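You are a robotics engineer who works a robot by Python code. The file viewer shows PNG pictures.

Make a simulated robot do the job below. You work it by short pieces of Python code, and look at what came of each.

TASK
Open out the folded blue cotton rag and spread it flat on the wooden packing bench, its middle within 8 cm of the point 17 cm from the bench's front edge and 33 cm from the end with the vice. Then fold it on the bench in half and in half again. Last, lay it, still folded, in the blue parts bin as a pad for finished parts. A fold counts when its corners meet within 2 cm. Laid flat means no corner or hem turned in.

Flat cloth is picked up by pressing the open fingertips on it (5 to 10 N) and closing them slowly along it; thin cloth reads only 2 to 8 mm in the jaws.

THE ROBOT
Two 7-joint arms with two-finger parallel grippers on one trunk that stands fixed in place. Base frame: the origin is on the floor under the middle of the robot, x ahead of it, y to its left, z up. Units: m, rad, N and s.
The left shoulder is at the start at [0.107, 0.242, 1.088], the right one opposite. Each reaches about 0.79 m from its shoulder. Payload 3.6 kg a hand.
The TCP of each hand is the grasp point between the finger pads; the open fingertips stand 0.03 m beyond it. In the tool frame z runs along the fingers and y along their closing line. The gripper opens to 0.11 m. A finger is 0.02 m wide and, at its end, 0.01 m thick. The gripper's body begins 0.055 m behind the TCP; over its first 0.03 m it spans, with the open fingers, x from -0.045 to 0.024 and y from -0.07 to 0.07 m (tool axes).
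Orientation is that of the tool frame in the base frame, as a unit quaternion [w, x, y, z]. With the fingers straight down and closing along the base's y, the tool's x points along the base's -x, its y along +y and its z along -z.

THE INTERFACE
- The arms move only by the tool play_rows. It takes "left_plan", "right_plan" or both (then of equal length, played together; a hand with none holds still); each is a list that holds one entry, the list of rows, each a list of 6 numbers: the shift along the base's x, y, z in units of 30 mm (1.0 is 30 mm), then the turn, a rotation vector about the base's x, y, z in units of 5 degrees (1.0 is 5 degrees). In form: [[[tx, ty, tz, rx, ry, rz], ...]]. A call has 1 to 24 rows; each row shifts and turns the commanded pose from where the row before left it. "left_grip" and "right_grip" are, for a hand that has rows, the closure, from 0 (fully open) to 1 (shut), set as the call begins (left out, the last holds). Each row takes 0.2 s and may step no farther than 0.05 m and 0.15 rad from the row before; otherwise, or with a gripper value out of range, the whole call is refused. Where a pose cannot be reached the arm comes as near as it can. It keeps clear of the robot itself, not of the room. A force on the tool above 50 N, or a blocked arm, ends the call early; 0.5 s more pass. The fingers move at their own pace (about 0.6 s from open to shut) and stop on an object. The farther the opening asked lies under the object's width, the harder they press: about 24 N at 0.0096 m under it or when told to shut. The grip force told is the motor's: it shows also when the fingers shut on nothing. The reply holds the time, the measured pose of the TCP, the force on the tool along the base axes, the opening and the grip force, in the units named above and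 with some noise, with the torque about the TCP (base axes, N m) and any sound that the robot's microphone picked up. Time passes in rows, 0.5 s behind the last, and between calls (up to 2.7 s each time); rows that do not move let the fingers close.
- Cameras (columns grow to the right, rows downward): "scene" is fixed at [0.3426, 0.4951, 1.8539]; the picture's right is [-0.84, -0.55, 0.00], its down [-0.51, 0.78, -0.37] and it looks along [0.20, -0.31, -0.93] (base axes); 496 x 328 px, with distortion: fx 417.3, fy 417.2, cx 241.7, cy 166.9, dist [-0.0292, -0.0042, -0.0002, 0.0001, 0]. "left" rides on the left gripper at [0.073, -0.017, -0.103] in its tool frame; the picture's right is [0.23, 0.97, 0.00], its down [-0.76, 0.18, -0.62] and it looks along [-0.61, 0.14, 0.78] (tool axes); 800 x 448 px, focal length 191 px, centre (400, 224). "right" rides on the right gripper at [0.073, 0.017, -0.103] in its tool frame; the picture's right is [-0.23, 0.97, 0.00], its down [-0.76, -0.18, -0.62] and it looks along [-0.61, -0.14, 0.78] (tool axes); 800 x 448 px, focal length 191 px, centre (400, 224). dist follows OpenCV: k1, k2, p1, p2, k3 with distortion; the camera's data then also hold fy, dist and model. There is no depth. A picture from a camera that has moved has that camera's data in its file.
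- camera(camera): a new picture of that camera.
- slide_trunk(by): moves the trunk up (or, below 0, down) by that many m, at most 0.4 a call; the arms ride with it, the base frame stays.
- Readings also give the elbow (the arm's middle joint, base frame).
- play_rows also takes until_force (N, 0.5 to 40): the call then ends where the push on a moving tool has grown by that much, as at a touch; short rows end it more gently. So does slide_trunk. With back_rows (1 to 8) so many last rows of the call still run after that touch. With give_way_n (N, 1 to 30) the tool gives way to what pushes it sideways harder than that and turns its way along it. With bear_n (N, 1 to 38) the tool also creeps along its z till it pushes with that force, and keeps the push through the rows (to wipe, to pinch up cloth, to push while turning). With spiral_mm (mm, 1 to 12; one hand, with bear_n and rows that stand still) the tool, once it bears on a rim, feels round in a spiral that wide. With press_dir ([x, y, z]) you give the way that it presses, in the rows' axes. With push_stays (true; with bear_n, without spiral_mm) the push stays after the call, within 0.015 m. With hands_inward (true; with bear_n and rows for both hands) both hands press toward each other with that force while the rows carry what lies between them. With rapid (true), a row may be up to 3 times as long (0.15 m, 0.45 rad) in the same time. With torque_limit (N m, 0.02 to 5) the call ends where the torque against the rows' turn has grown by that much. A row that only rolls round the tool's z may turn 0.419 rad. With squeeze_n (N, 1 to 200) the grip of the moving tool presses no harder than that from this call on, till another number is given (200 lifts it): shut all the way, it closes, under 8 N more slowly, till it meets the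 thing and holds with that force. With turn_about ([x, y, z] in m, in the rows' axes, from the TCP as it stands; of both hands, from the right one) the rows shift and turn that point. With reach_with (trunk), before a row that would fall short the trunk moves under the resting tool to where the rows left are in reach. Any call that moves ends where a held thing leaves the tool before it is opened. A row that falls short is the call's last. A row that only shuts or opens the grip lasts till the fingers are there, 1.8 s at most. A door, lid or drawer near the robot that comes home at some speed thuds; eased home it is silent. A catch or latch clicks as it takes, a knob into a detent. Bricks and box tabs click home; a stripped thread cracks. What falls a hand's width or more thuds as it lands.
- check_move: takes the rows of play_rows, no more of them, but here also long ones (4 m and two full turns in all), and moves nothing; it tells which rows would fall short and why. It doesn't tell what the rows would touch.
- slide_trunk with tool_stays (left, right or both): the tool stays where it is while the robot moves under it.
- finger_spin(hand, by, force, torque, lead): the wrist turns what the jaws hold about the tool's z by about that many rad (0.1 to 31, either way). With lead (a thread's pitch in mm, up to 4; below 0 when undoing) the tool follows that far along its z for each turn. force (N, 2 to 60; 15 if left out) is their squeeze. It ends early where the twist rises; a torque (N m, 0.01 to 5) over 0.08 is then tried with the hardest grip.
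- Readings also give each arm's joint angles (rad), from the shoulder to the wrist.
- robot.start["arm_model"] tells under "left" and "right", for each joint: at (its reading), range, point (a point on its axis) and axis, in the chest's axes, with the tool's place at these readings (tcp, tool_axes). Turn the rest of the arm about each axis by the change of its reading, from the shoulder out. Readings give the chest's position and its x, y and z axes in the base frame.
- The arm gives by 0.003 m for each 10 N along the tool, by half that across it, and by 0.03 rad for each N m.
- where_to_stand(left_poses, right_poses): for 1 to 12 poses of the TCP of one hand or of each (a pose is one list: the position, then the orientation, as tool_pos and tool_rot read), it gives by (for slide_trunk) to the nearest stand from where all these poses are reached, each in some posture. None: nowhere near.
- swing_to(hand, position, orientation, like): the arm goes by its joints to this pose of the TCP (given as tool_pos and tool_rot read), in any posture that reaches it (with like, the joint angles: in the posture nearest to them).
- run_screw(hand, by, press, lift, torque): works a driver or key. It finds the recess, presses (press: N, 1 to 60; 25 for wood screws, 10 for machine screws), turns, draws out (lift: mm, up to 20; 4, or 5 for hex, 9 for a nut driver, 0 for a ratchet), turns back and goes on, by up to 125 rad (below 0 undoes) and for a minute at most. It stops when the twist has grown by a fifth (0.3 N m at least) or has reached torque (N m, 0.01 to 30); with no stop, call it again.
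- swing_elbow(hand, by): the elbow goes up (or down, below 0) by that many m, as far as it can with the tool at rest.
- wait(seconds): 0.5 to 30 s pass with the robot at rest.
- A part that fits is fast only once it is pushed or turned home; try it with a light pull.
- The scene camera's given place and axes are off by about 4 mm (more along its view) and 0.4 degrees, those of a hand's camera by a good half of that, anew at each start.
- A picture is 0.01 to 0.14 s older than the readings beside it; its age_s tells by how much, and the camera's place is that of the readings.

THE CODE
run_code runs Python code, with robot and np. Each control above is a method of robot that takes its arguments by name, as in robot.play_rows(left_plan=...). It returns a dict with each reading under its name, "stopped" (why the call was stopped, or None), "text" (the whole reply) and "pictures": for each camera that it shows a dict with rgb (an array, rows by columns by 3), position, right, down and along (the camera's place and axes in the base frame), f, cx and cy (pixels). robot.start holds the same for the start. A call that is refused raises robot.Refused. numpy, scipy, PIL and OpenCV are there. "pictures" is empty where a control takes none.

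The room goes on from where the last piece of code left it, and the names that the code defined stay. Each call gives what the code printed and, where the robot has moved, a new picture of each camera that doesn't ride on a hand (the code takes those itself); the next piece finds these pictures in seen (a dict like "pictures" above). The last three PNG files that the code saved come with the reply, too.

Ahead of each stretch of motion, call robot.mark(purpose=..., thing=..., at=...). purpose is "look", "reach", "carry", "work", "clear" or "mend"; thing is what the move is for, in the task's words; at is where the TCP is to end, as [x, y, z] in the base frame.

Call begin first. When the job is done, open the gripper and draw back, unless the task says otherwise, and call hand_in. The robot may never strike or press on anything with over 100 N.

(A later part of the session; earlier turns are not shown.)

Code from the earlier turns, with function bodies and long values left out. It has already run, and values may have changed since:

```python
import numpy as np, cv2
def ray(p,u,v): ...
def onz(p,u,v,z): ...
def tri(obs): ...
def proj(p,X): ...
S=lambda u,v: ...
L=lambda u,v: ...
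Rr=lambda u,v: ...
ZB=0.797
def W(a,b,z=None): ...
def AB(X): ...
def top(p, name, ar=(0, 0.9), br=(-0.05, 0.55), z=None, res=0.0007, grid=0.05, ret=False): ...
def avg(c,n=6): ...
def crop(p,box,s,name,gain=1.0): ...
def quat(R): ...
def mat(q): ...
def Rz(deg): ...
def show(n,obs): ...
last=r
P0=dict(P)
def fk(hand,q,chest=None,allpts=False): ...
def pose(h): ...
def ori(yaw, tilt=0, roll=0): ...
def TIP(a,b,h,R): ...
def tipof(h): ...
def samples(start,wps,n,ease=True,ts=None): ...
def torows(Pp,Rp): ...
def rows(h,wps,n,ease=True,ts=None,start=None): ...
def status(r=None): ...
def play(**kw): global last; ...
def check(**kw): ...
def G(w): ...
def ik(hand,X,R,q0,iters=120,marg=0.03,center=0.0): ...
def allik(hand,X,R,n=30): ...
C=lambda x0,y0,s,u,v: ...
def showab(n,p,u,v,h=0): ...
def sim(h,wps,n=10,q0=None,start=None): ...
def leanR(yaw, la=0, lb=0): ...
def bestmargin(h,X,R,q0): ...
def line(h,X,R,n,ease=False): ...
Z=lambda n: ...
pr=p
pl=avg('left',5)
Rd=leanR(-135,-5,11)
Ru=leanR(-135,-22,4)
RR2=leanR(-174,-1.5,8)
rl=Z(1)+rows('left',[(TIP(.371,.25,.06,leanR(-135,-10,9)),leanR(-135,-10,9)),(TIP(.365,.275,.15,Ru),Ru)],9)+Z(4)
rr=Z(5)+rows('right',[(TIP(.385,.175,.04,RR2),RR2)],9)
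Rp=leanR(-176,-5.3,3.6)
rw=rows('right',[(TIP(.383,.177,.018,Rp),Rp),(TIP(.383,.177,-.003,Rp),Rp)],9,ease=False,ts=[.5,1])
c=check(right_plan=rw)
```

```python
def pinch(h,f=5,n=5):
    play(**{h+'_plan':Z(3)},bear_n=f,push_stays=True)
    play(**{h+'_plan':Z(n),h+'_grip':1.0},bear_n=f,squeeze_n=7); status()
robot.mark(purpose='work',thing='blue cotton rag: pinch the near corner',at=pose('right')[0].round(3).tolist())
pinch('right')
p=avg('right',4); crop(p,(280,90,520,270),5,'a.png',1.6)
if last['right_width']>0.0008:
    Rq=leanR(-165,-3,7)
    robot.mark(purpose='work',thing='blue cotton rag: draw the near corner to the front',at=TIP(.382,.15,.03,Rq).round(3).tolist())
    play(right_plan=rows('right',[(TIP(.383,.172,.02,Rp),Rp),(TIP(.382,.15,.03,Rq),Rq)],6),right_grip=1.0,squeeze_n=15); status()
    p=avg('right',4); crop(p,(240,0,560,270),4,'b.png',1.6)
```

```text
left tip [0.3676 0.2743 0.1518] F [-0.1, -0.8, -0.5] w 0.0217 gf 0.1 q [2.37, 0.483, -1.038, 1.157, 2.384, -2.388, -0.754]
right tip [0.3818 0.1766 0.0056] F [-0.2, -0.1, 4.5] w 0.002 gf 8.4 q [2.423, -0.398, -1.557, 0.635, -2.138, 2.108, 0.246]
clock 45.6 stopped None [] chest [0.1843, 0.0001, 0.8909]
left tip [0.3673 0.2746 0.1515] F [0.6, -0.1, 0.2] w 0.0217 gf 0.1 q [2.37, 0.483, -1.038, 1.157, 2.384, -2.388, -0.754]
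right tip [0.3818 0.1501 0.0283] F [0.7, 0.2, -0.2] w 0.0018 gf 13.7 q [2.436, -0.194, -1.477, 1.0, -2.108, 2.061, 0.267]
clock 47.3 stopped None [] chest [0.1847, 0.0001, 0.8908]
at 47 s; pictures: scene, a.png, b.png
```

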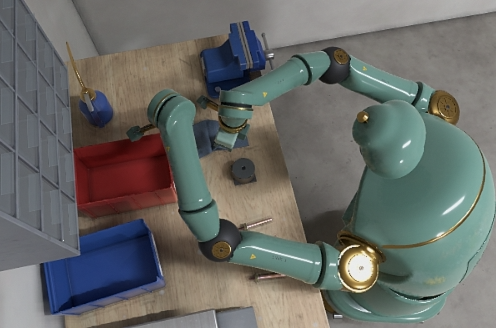

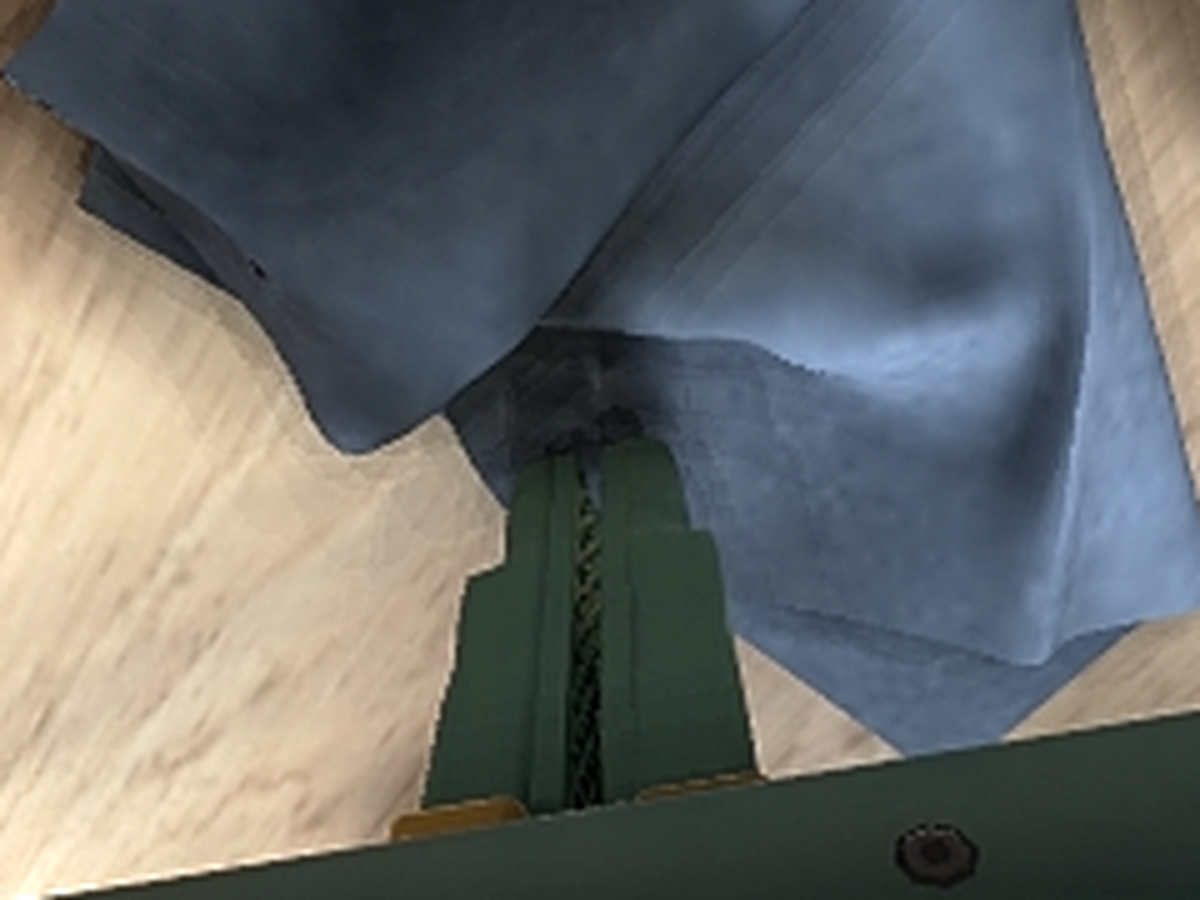

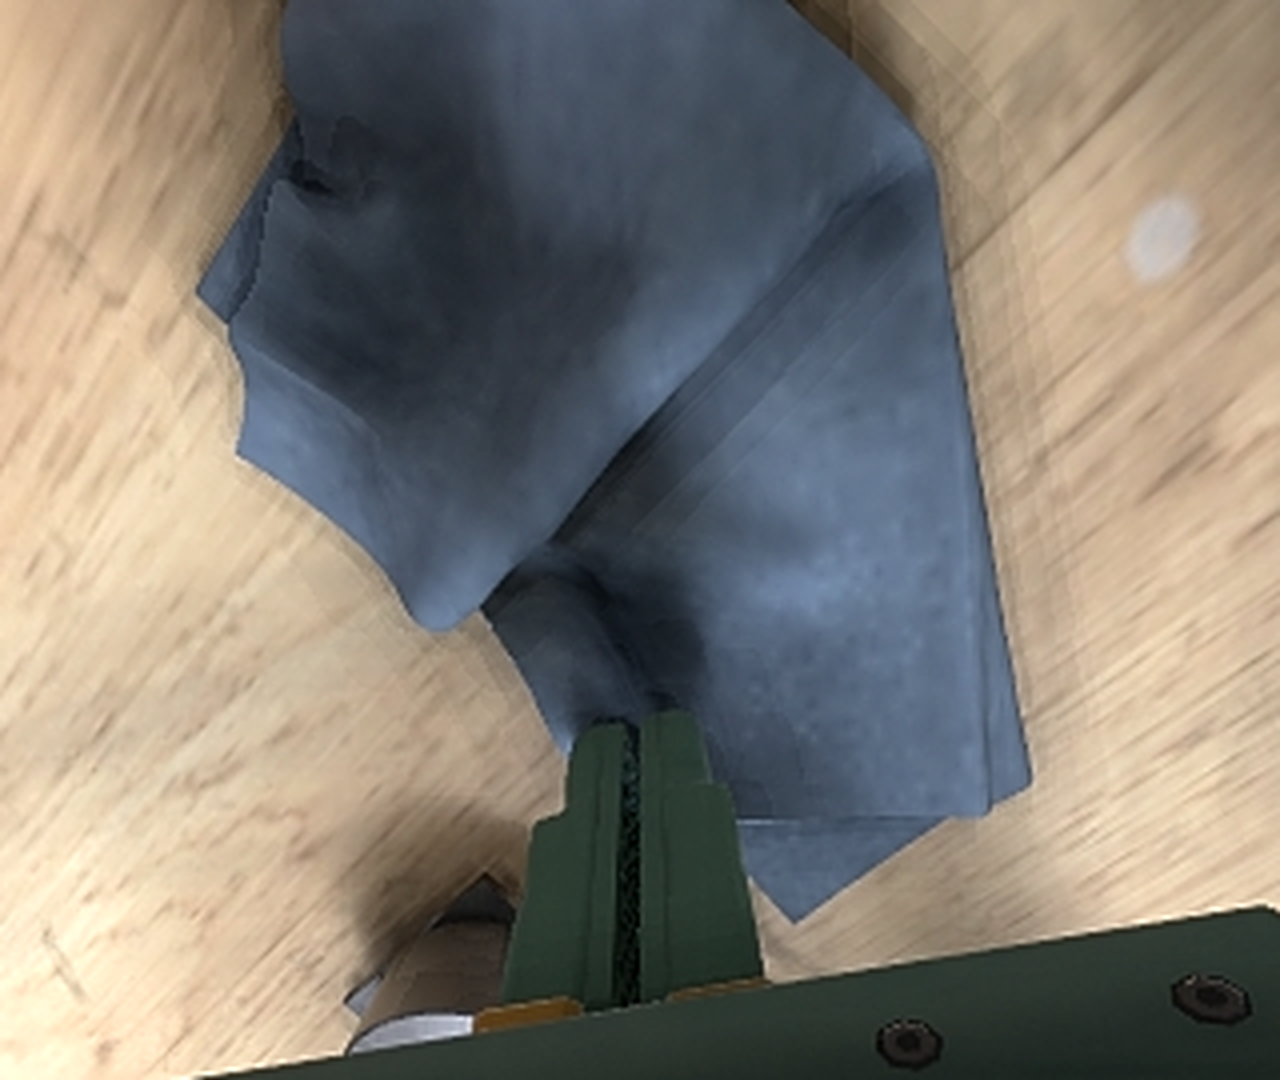

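```python
pr=p
pl=avg('left',5); crop(pl,(330,130,520,270),7,'a.png',1.7)
top(pr,'t.png',ar=(.20,.48),br=(0.02,.32),z=ZB+.008,res=0.0003,grid=0.02)
```

```text
at 47 s; pictures: a.png, t.png
```

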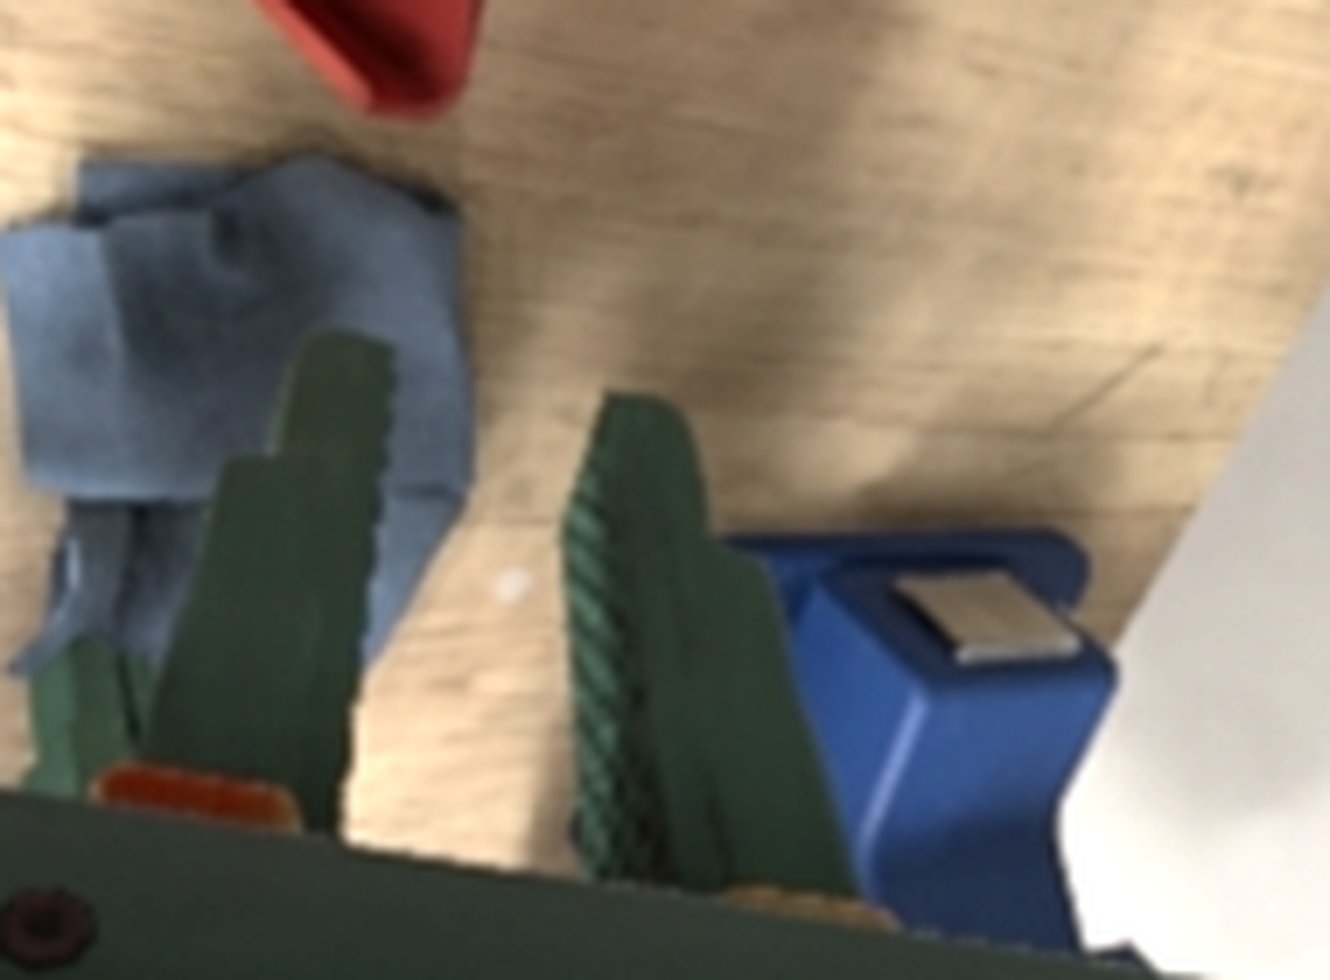

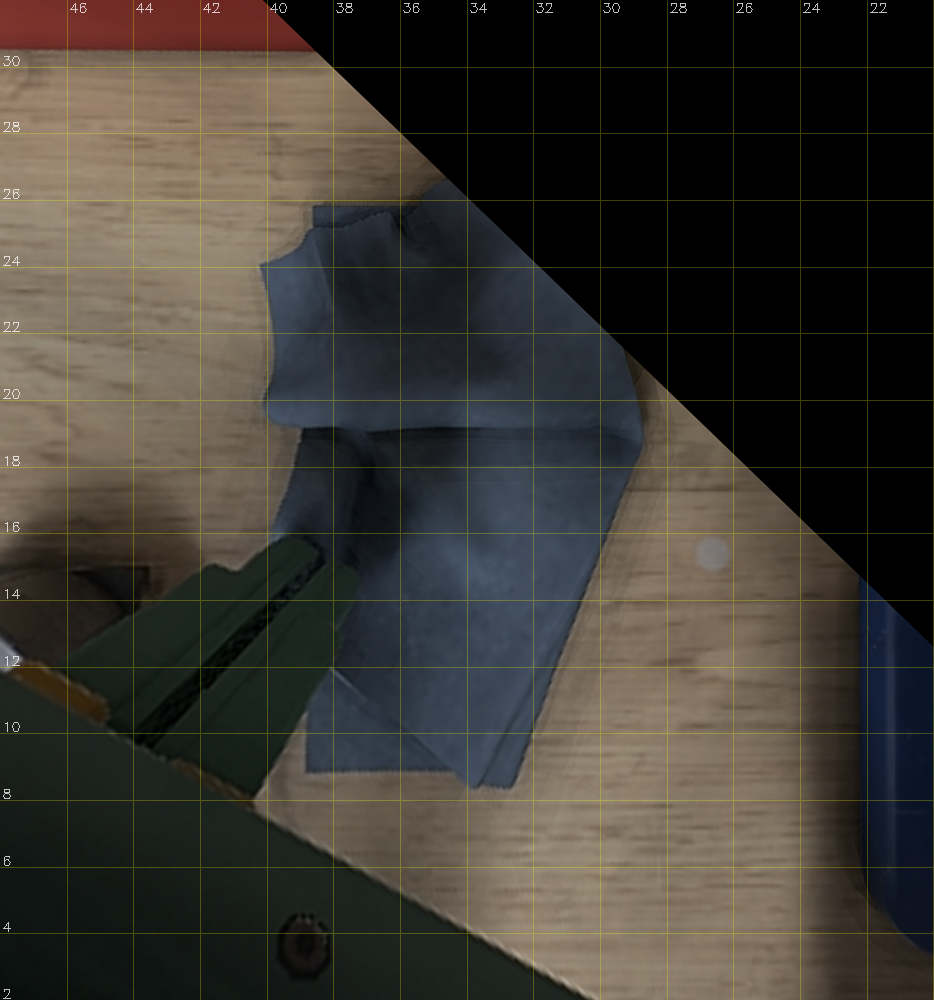

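```python
RR3=leanR(-135,0,14); Rm=leanR(-152,-2,10)
wr=[(TIP(.38,.128,.07,Rm),Rm),(TIP(.375,.06,.04,RR3),RR3)]
RL3=leanR(-135,-6,6)
rr=rows('right',wr,12)+Z(2); rl=Z(5)+rows('left',[(TIP(.38,.225,.065,RL3),RL3)],9)
c=check(left_plan=rl,right_plan=rr)
if 'short' not in c['text']:
    robot.mark(purpose='work',thing='blue cotton rag: pull the pleat out of the edge',at=wr[-1][0].round(3).tolist())
    play(left_plan=rl,right_plan=rr); status()
    pl=avg('left',5); crop(pl,(280,90,560,280),5,'a.png',1.7)
    top(pl,'t.png',ar=(.20,.48),br=(0.02,.32),z=ZB+.008,res=0.0003,grid=0.02)
    pr=avg('right',4); crop(pr,(240,0,560,270),4,'b.png',1.6)
```

```text
check: every row is in reach
left tip [0.3794 0.2236 0.0653] F [0.3, -0.6, 0.3] w 0.0217 gf 0.1 q [2.36, 0.489, -1.304, 1.382, 2.534, -2.429, -0.513]
right tip [0.3747 0.0605 0.041 ] F [-0.9, 0.3, 0.4] w 0.0018 gf 13.7 q [2.412, 0.182, -1.372, 1.649, -2.049, 1.958, 0.089]
clock 50.5 stopped None [] chest [0.1847, 0.0001, 0.8908]
at 51 s; pictures: scene, a.png, t.png, b.png
```

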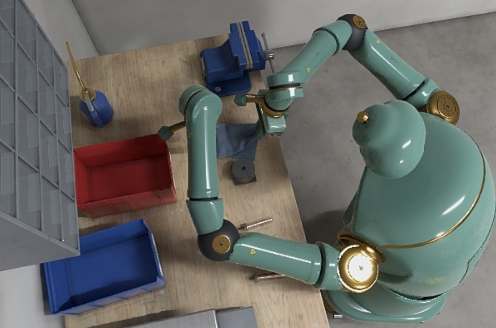

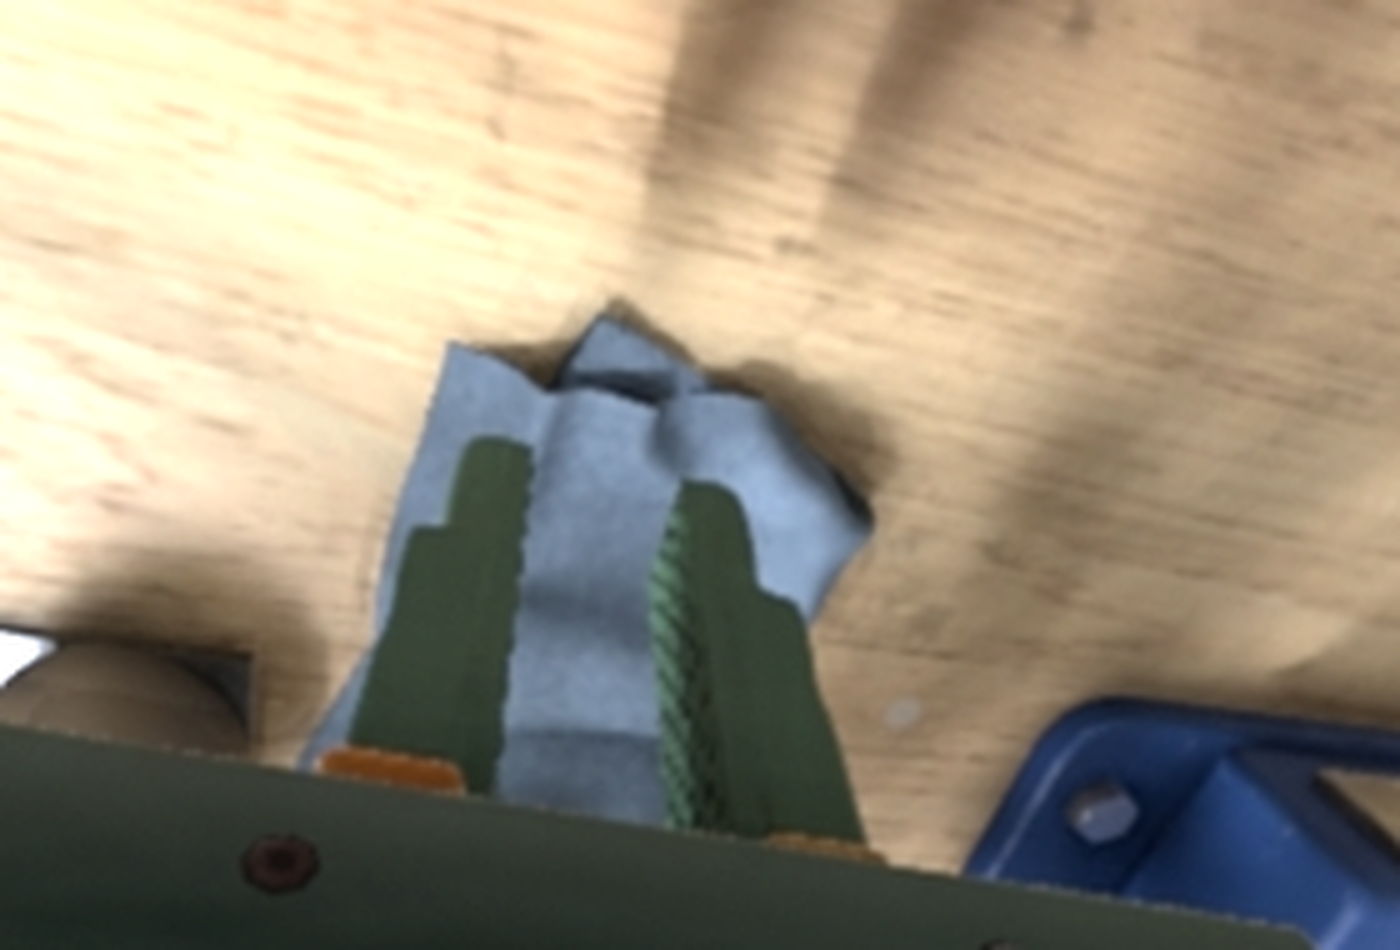

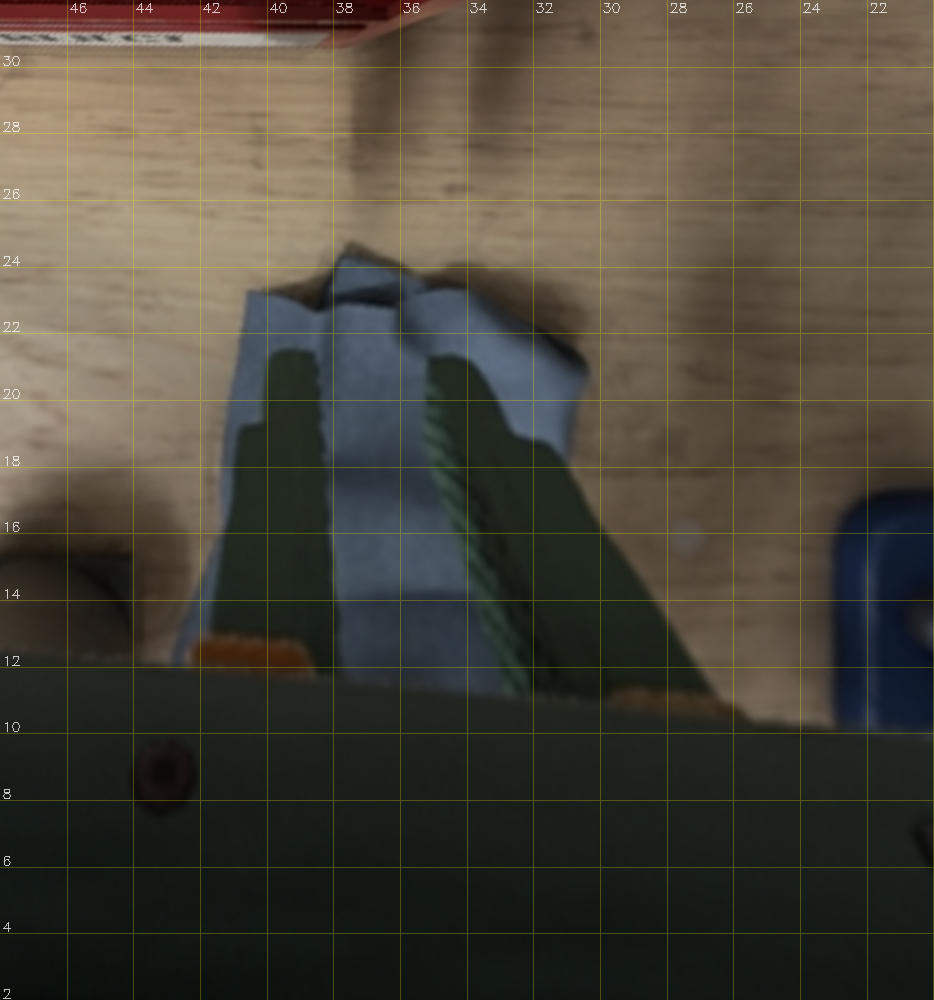

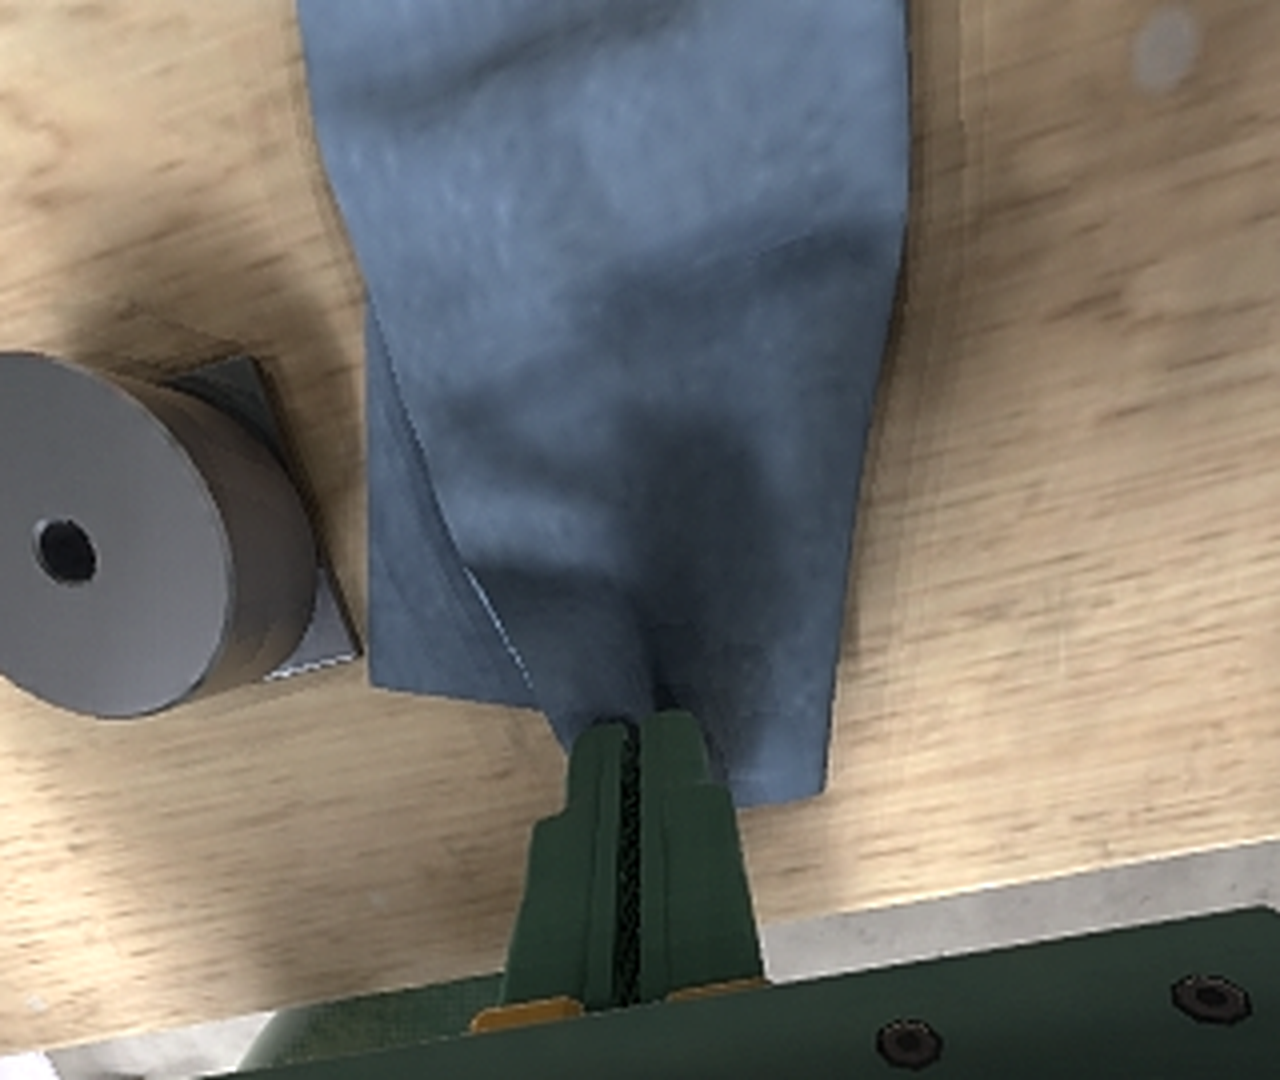

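```python
Rp=leanR(-52,0,0); Rm=leanR(-75,-3,2)
rw=rows('left',[(TIP(.397,.211,.05,Rm),Rm),(TIP(.401,.208,.02,Rp),Rp)],13)
c=check(left_plan=rw)
if 'short' not in c['text']:
    robot.mark(purpose='reach',thing='blue cotton rag, far free corner',at=TIP(.401,.208,.005,Rp).round(3).tolist())
    play(left_plan=rw); status()
    pl=avg('left',5); crop(pl,(280,90,560,280),5,'a.png',1.7)
    top(pl,'t.png',ar=(.30,.48),br=(0.12,.30),z=ZB+.005,res=0.0002,grid=0.01)
```

```text
check: every row is in reach
Traceback (most recent call last):
  File "code33", line 7, in <module>
    play(left_plan=rw); status()
    ~~~~^^^^^^^^^^^^^^
  File "code10", line 37, in play
    last=robot.play_rows(**kw); return last
Refused: row 6 steps farther than a row can; nothing moved
at 51 s; pictures: scene
```

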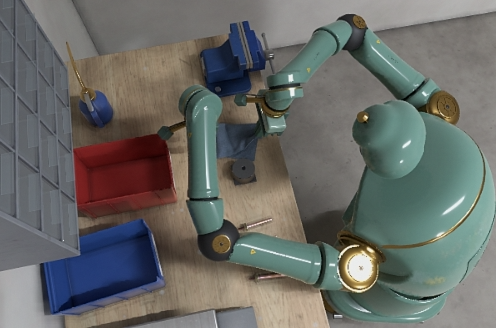

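```python
rw=rows('left',[(TIP(.397,.211,.05,Rm),Rm),(TIP(.401,.208,.02,Rp),Rp)],15)
print(np.linalg.norm(np.array(rw)[:,3:],axis=1).max()*np.radians(5))
play(left_plan=rw); status()
pl=avg('left',5); crop(pl,(280,90,560,280),5,'a.png',1.7)
top(pl,'t.png',ar=(.30,.48),br=(0.12,.30),z=ZB+.005,res=0.0002,grid=0.01)
```

```text
0.1379997322127477
left tip [0.3998 0.2084 0.0186] F [-0.1, -0.1, 0.2] w 0.0217 gf 0.0 q [2.552, 0.529, -1.754, 1.433, 2.635, -2.053, 0.668]
right tip [0.3763 0.0601 0.0402] F [-0.8, -0.3, 1.3] w 0.0018 gf 13.6 q [2.41, 0.183, -1.374, 1.651, -2.049, 1.957, 0.091]
clock 54.0 stopped None [] chest [0.1847, 0.0001, 0.8908]
at 54 s; pictures: scene, a.png, t.png
```

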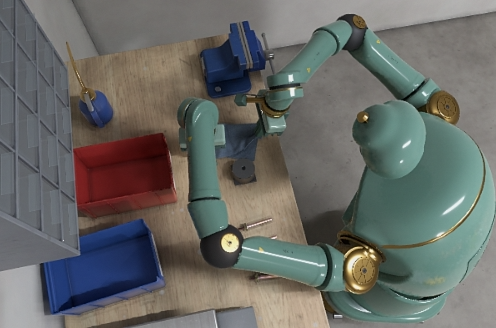

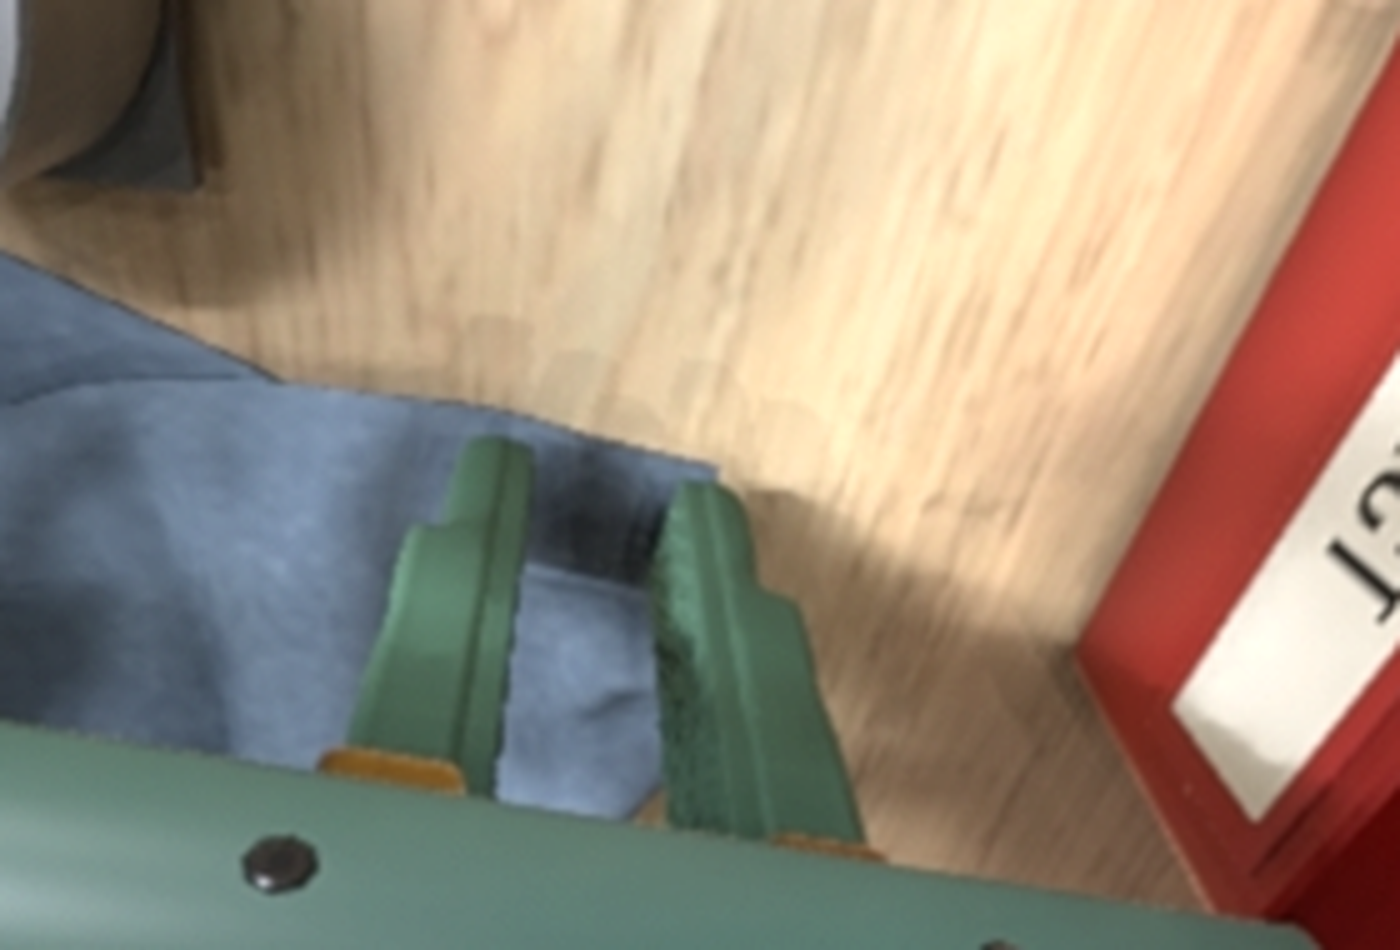

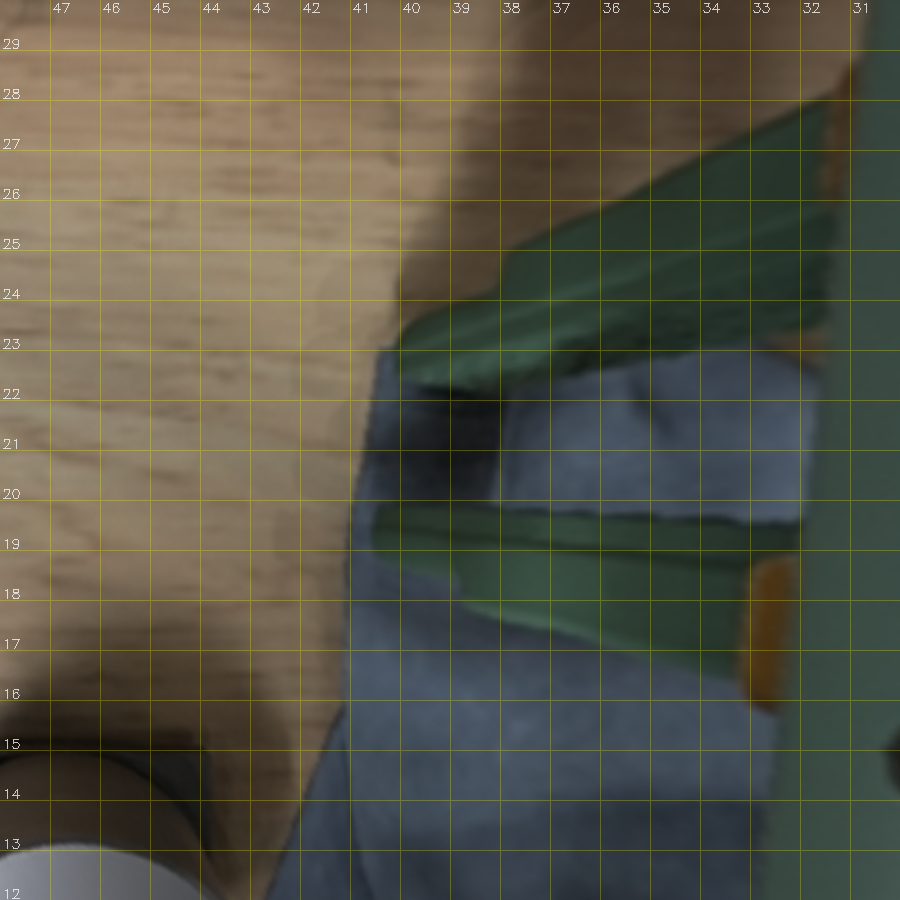

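```python
rw=rows('left',[(TIP(.400,.206,-.003,Rp),Rp)],5,ease=False)
play(left_plan=rw,until_force=3); status()
robot.mark(purpose='work',thing='blue cotton rag: pinch the far corner',at=pose('left')[0].round(3).tolist())
pinch('left')
pl=avg('left',4); crop(pl,(280,90,560,280),5,'a.png',1.7)
```

```text
left tip [0.4002 0.2069 0.0059] F [0.6, -0.4, 0.3] w 0.0215 gf 0.1 q [2.525, 0.539, -1.751, 1.464, 2.597, -2.021, 0.668]
right tip [0.3763 0.06   0.0403] F [0.2, -0.4, 0.8] w 0.0018 gf 13.4 q [2.41, 0.183, -1.374, 1.651, -2.049, 1.958, 0.091]
clock 55.5 stopped stopped in row 5 (left hand): the force on the tool changed by as much as was asked; the commanded pose now lies on the row's line, as far along as the tool got [] chest [0.1845, 0.0001, 0.8908]
left tip [0.4002 0.2074 0.0056] F [-1.9, -0.1, 4.8] w 0.0023 gf 7.7 q [2.522, 0.541, -1.749, 1.461, 2.597, -2.019, 0.668]
right tip [0.3765 0.06   0.0403] F [0.6, 1.2, 0.6] w 0.0018 gf 13.7 q [2.41, 0.183, -1.374, 1.651, -2.049, 1.957, 0.091]
clock 58.8 stopped None [] chest [0.1844, 0.0, 0.8909]
at 59 s; pictures: scene, a.png
```

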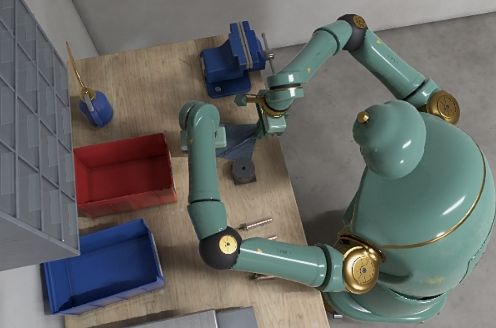

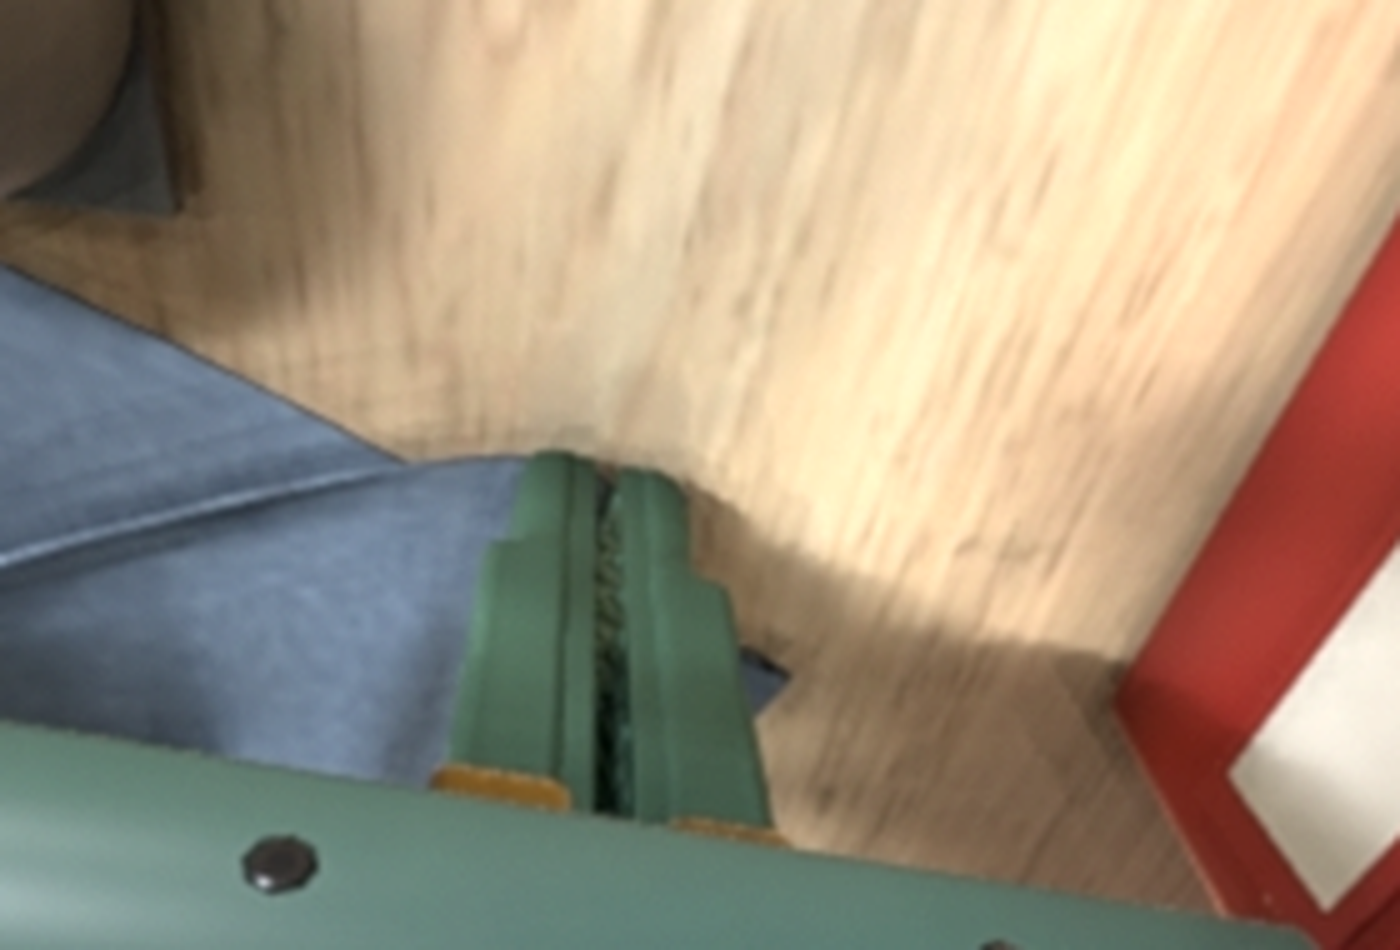

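```python
La=leanR(-48,-12,6); Lb=leanR(-45,-27,15)
Ra=leanR(-135,0,17); Rb=leanR(-135,0,21)
wl=[(TIP(.392,.209,.04,leanR(-50,-4,2)),leanR(-50,-4,2)),(TIP(.345,.214,.135,La),La),(TIP(.27,.22,.225,Lb),Lb)]
wr=[(TIP(.372,.061,.05,RR3),RR3),(TIP(.33,.066,.13,Ra),Ra),(TIP(.25,.072,.21,Rb),Rb)]
ts=[.17,.55,1]
rl=rows('left',wl,17,ts=ts); rr=rows('right',wr,17,ts=ts)
def gapcheck(wl,wr,n,ts):
    A=samples(pose('left'),wl,n,ts=ts);B=samples(pose('right'),wr,n,ts=ts)
    a=A[0]+.03*A[1].as_matrix()[:,:,2];b=B[0]+.03*B[1].as_matrix()[:,:,2]
    print('gap',np.linalg.norm(a-b,axis=1).round(3))
gapcheck(wl,wr,17,ts)
c=check(left_plan=rl,right_plan=rr)
if 'short' not in c['text']:
    robot.mark(purpose='work',thing='blue cotton rag: lift it open by two corners',at=wl[-1][0].round(3).tolist())
    play(left_plan=rl,right_plan=rr,left_grip=1.0,right_grip=1.0,squeeze_n=15); status()
    pl=avg('left',3); crop(pl,(150,0,600,300),3,'a.png',1.5)
    pr=avg('right',3); crop(pr,(200,0,650,300),3,'b.png',1.5)
    ps=avg('scene',4); crop(ps,(150,30,310,200),6,'c.png',1.5)
```

```text
gap [0.153 0.152 0.151 0.15  0.149 0.149 0.149 0.149 0.149 0.149 0.149 0.149
 0.149 0.15  0.15  0.15  0.15  0.15 ]
check: every row is in reach
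left tip [0.2686 0.2197 0.2227] F [0.3, -0.5, -0.3] w 0.0024 gf 13.4 q [2.66, 0.178, -1.419, 0.853, 2.255, -1.993, 0.599]
right tip [0.2493 0.071  0.2105] F [0.2, 0.8, -0.5] w 0.0018 gf 13.5 q [2.705, 0.215, -1.445, 1.038, -1.93, 2.107, -0.555]
clock 62.6 stopped None [] chest [0.1824, -0.0017, 0.8954]
at 66 s; pictures: scene, a.png, b.png, c.png
```

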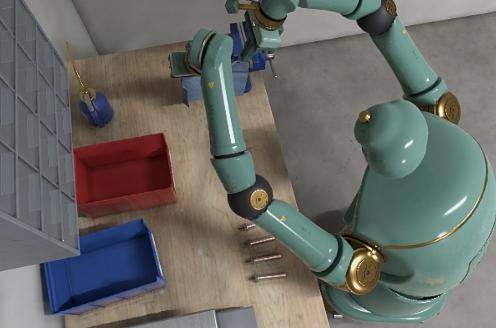

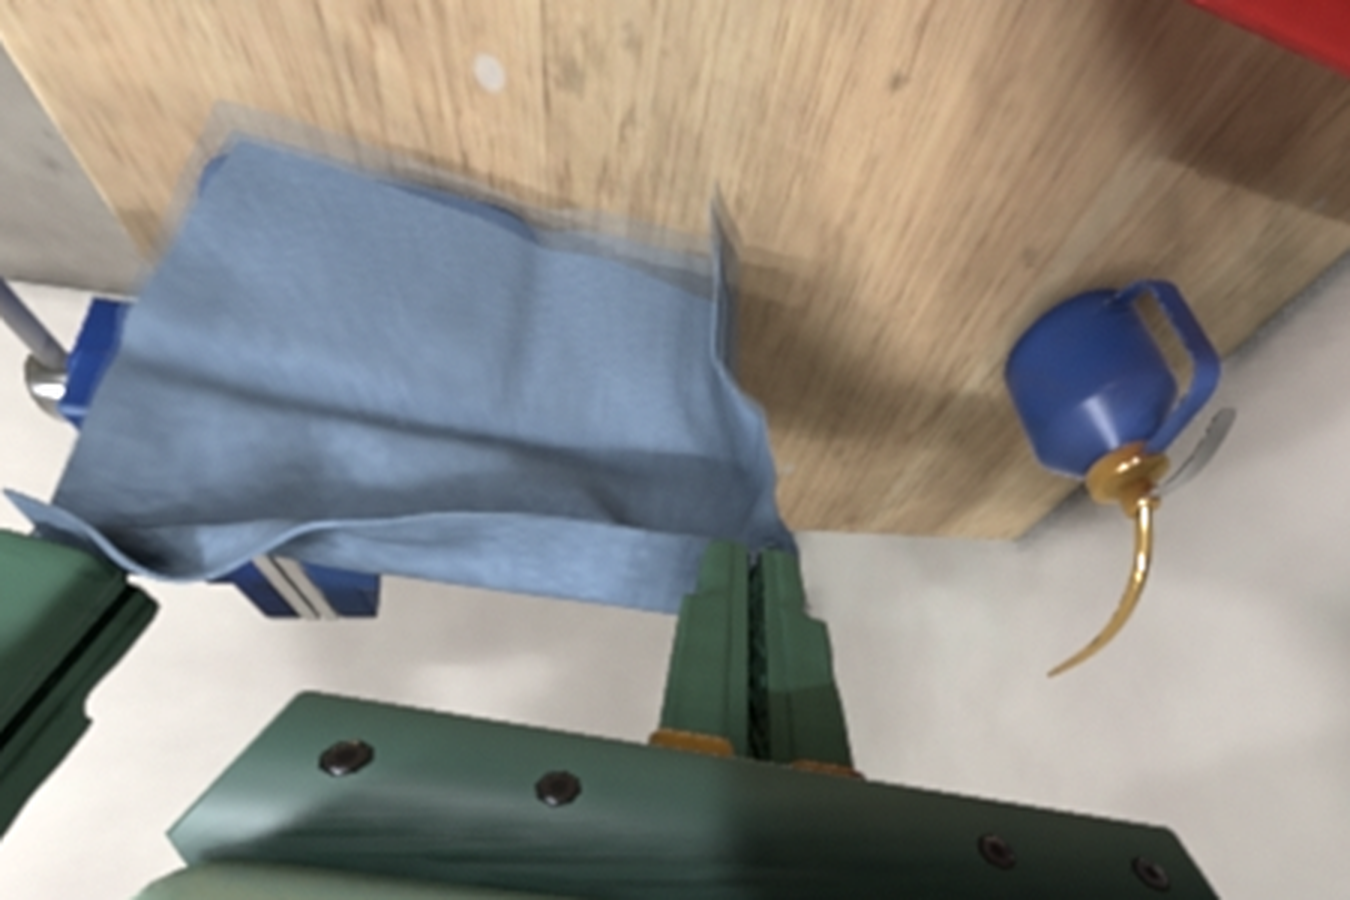

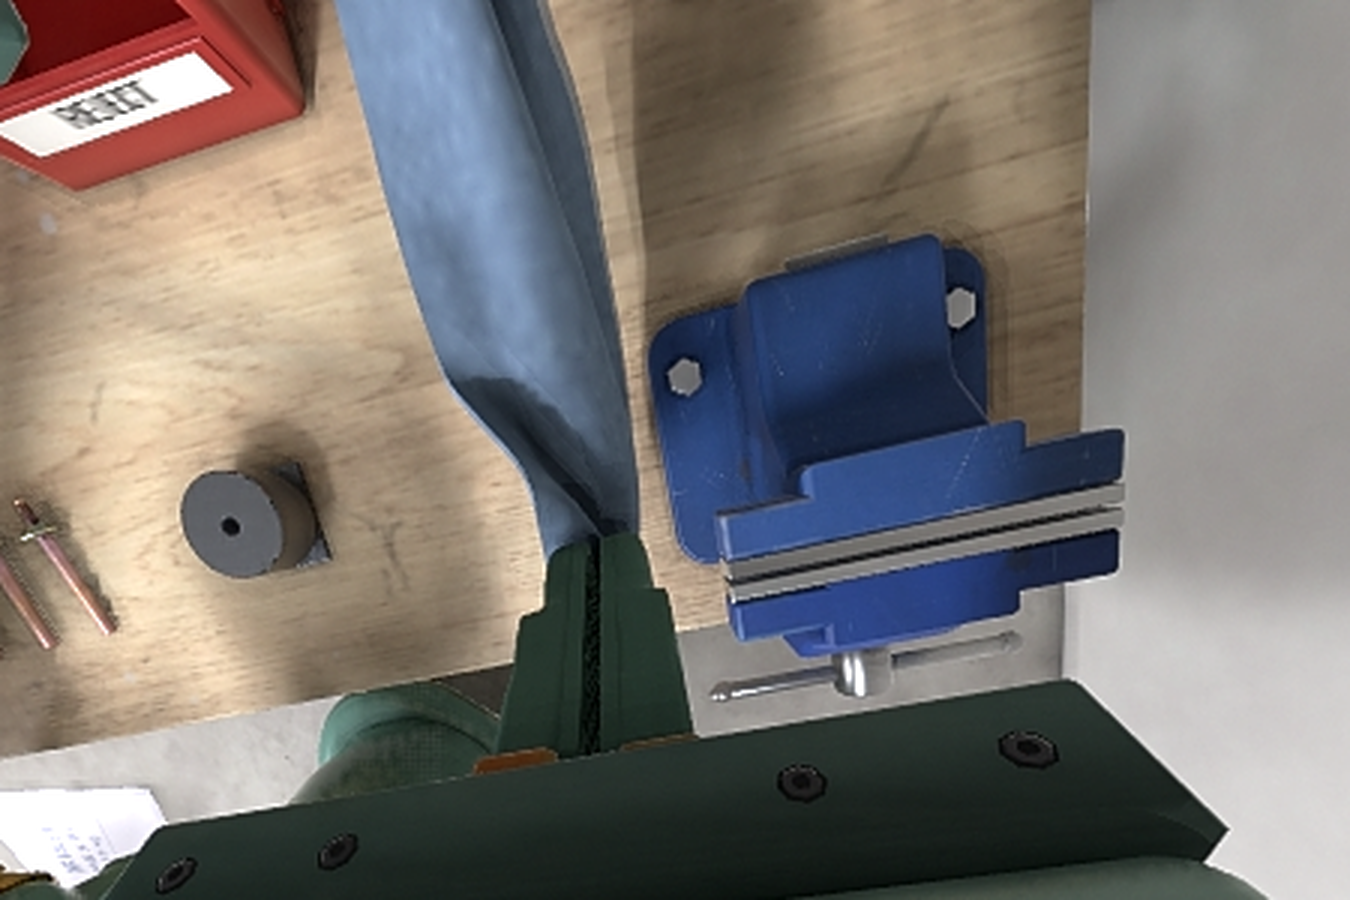

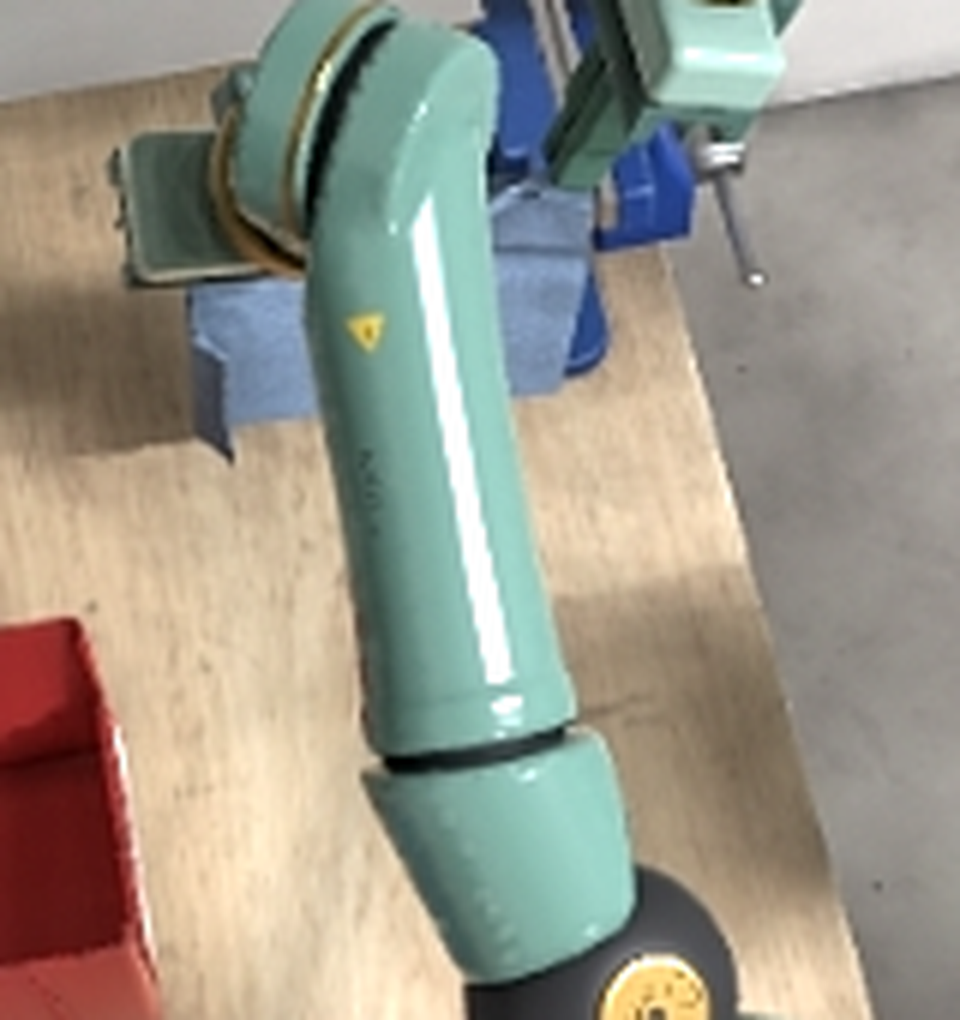

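```python
pl=avg('left',4); crop(pl,(190,20,440,220),5,'a.png',1.5)
pr=avg('right',4)
ps=avg('scene',6); crop(ps,(170,50,260,120),12,'c.png',1.5)
print(last['clock'])
```

```text
62.6
at 66 s; pictures: a.png, c.png
```

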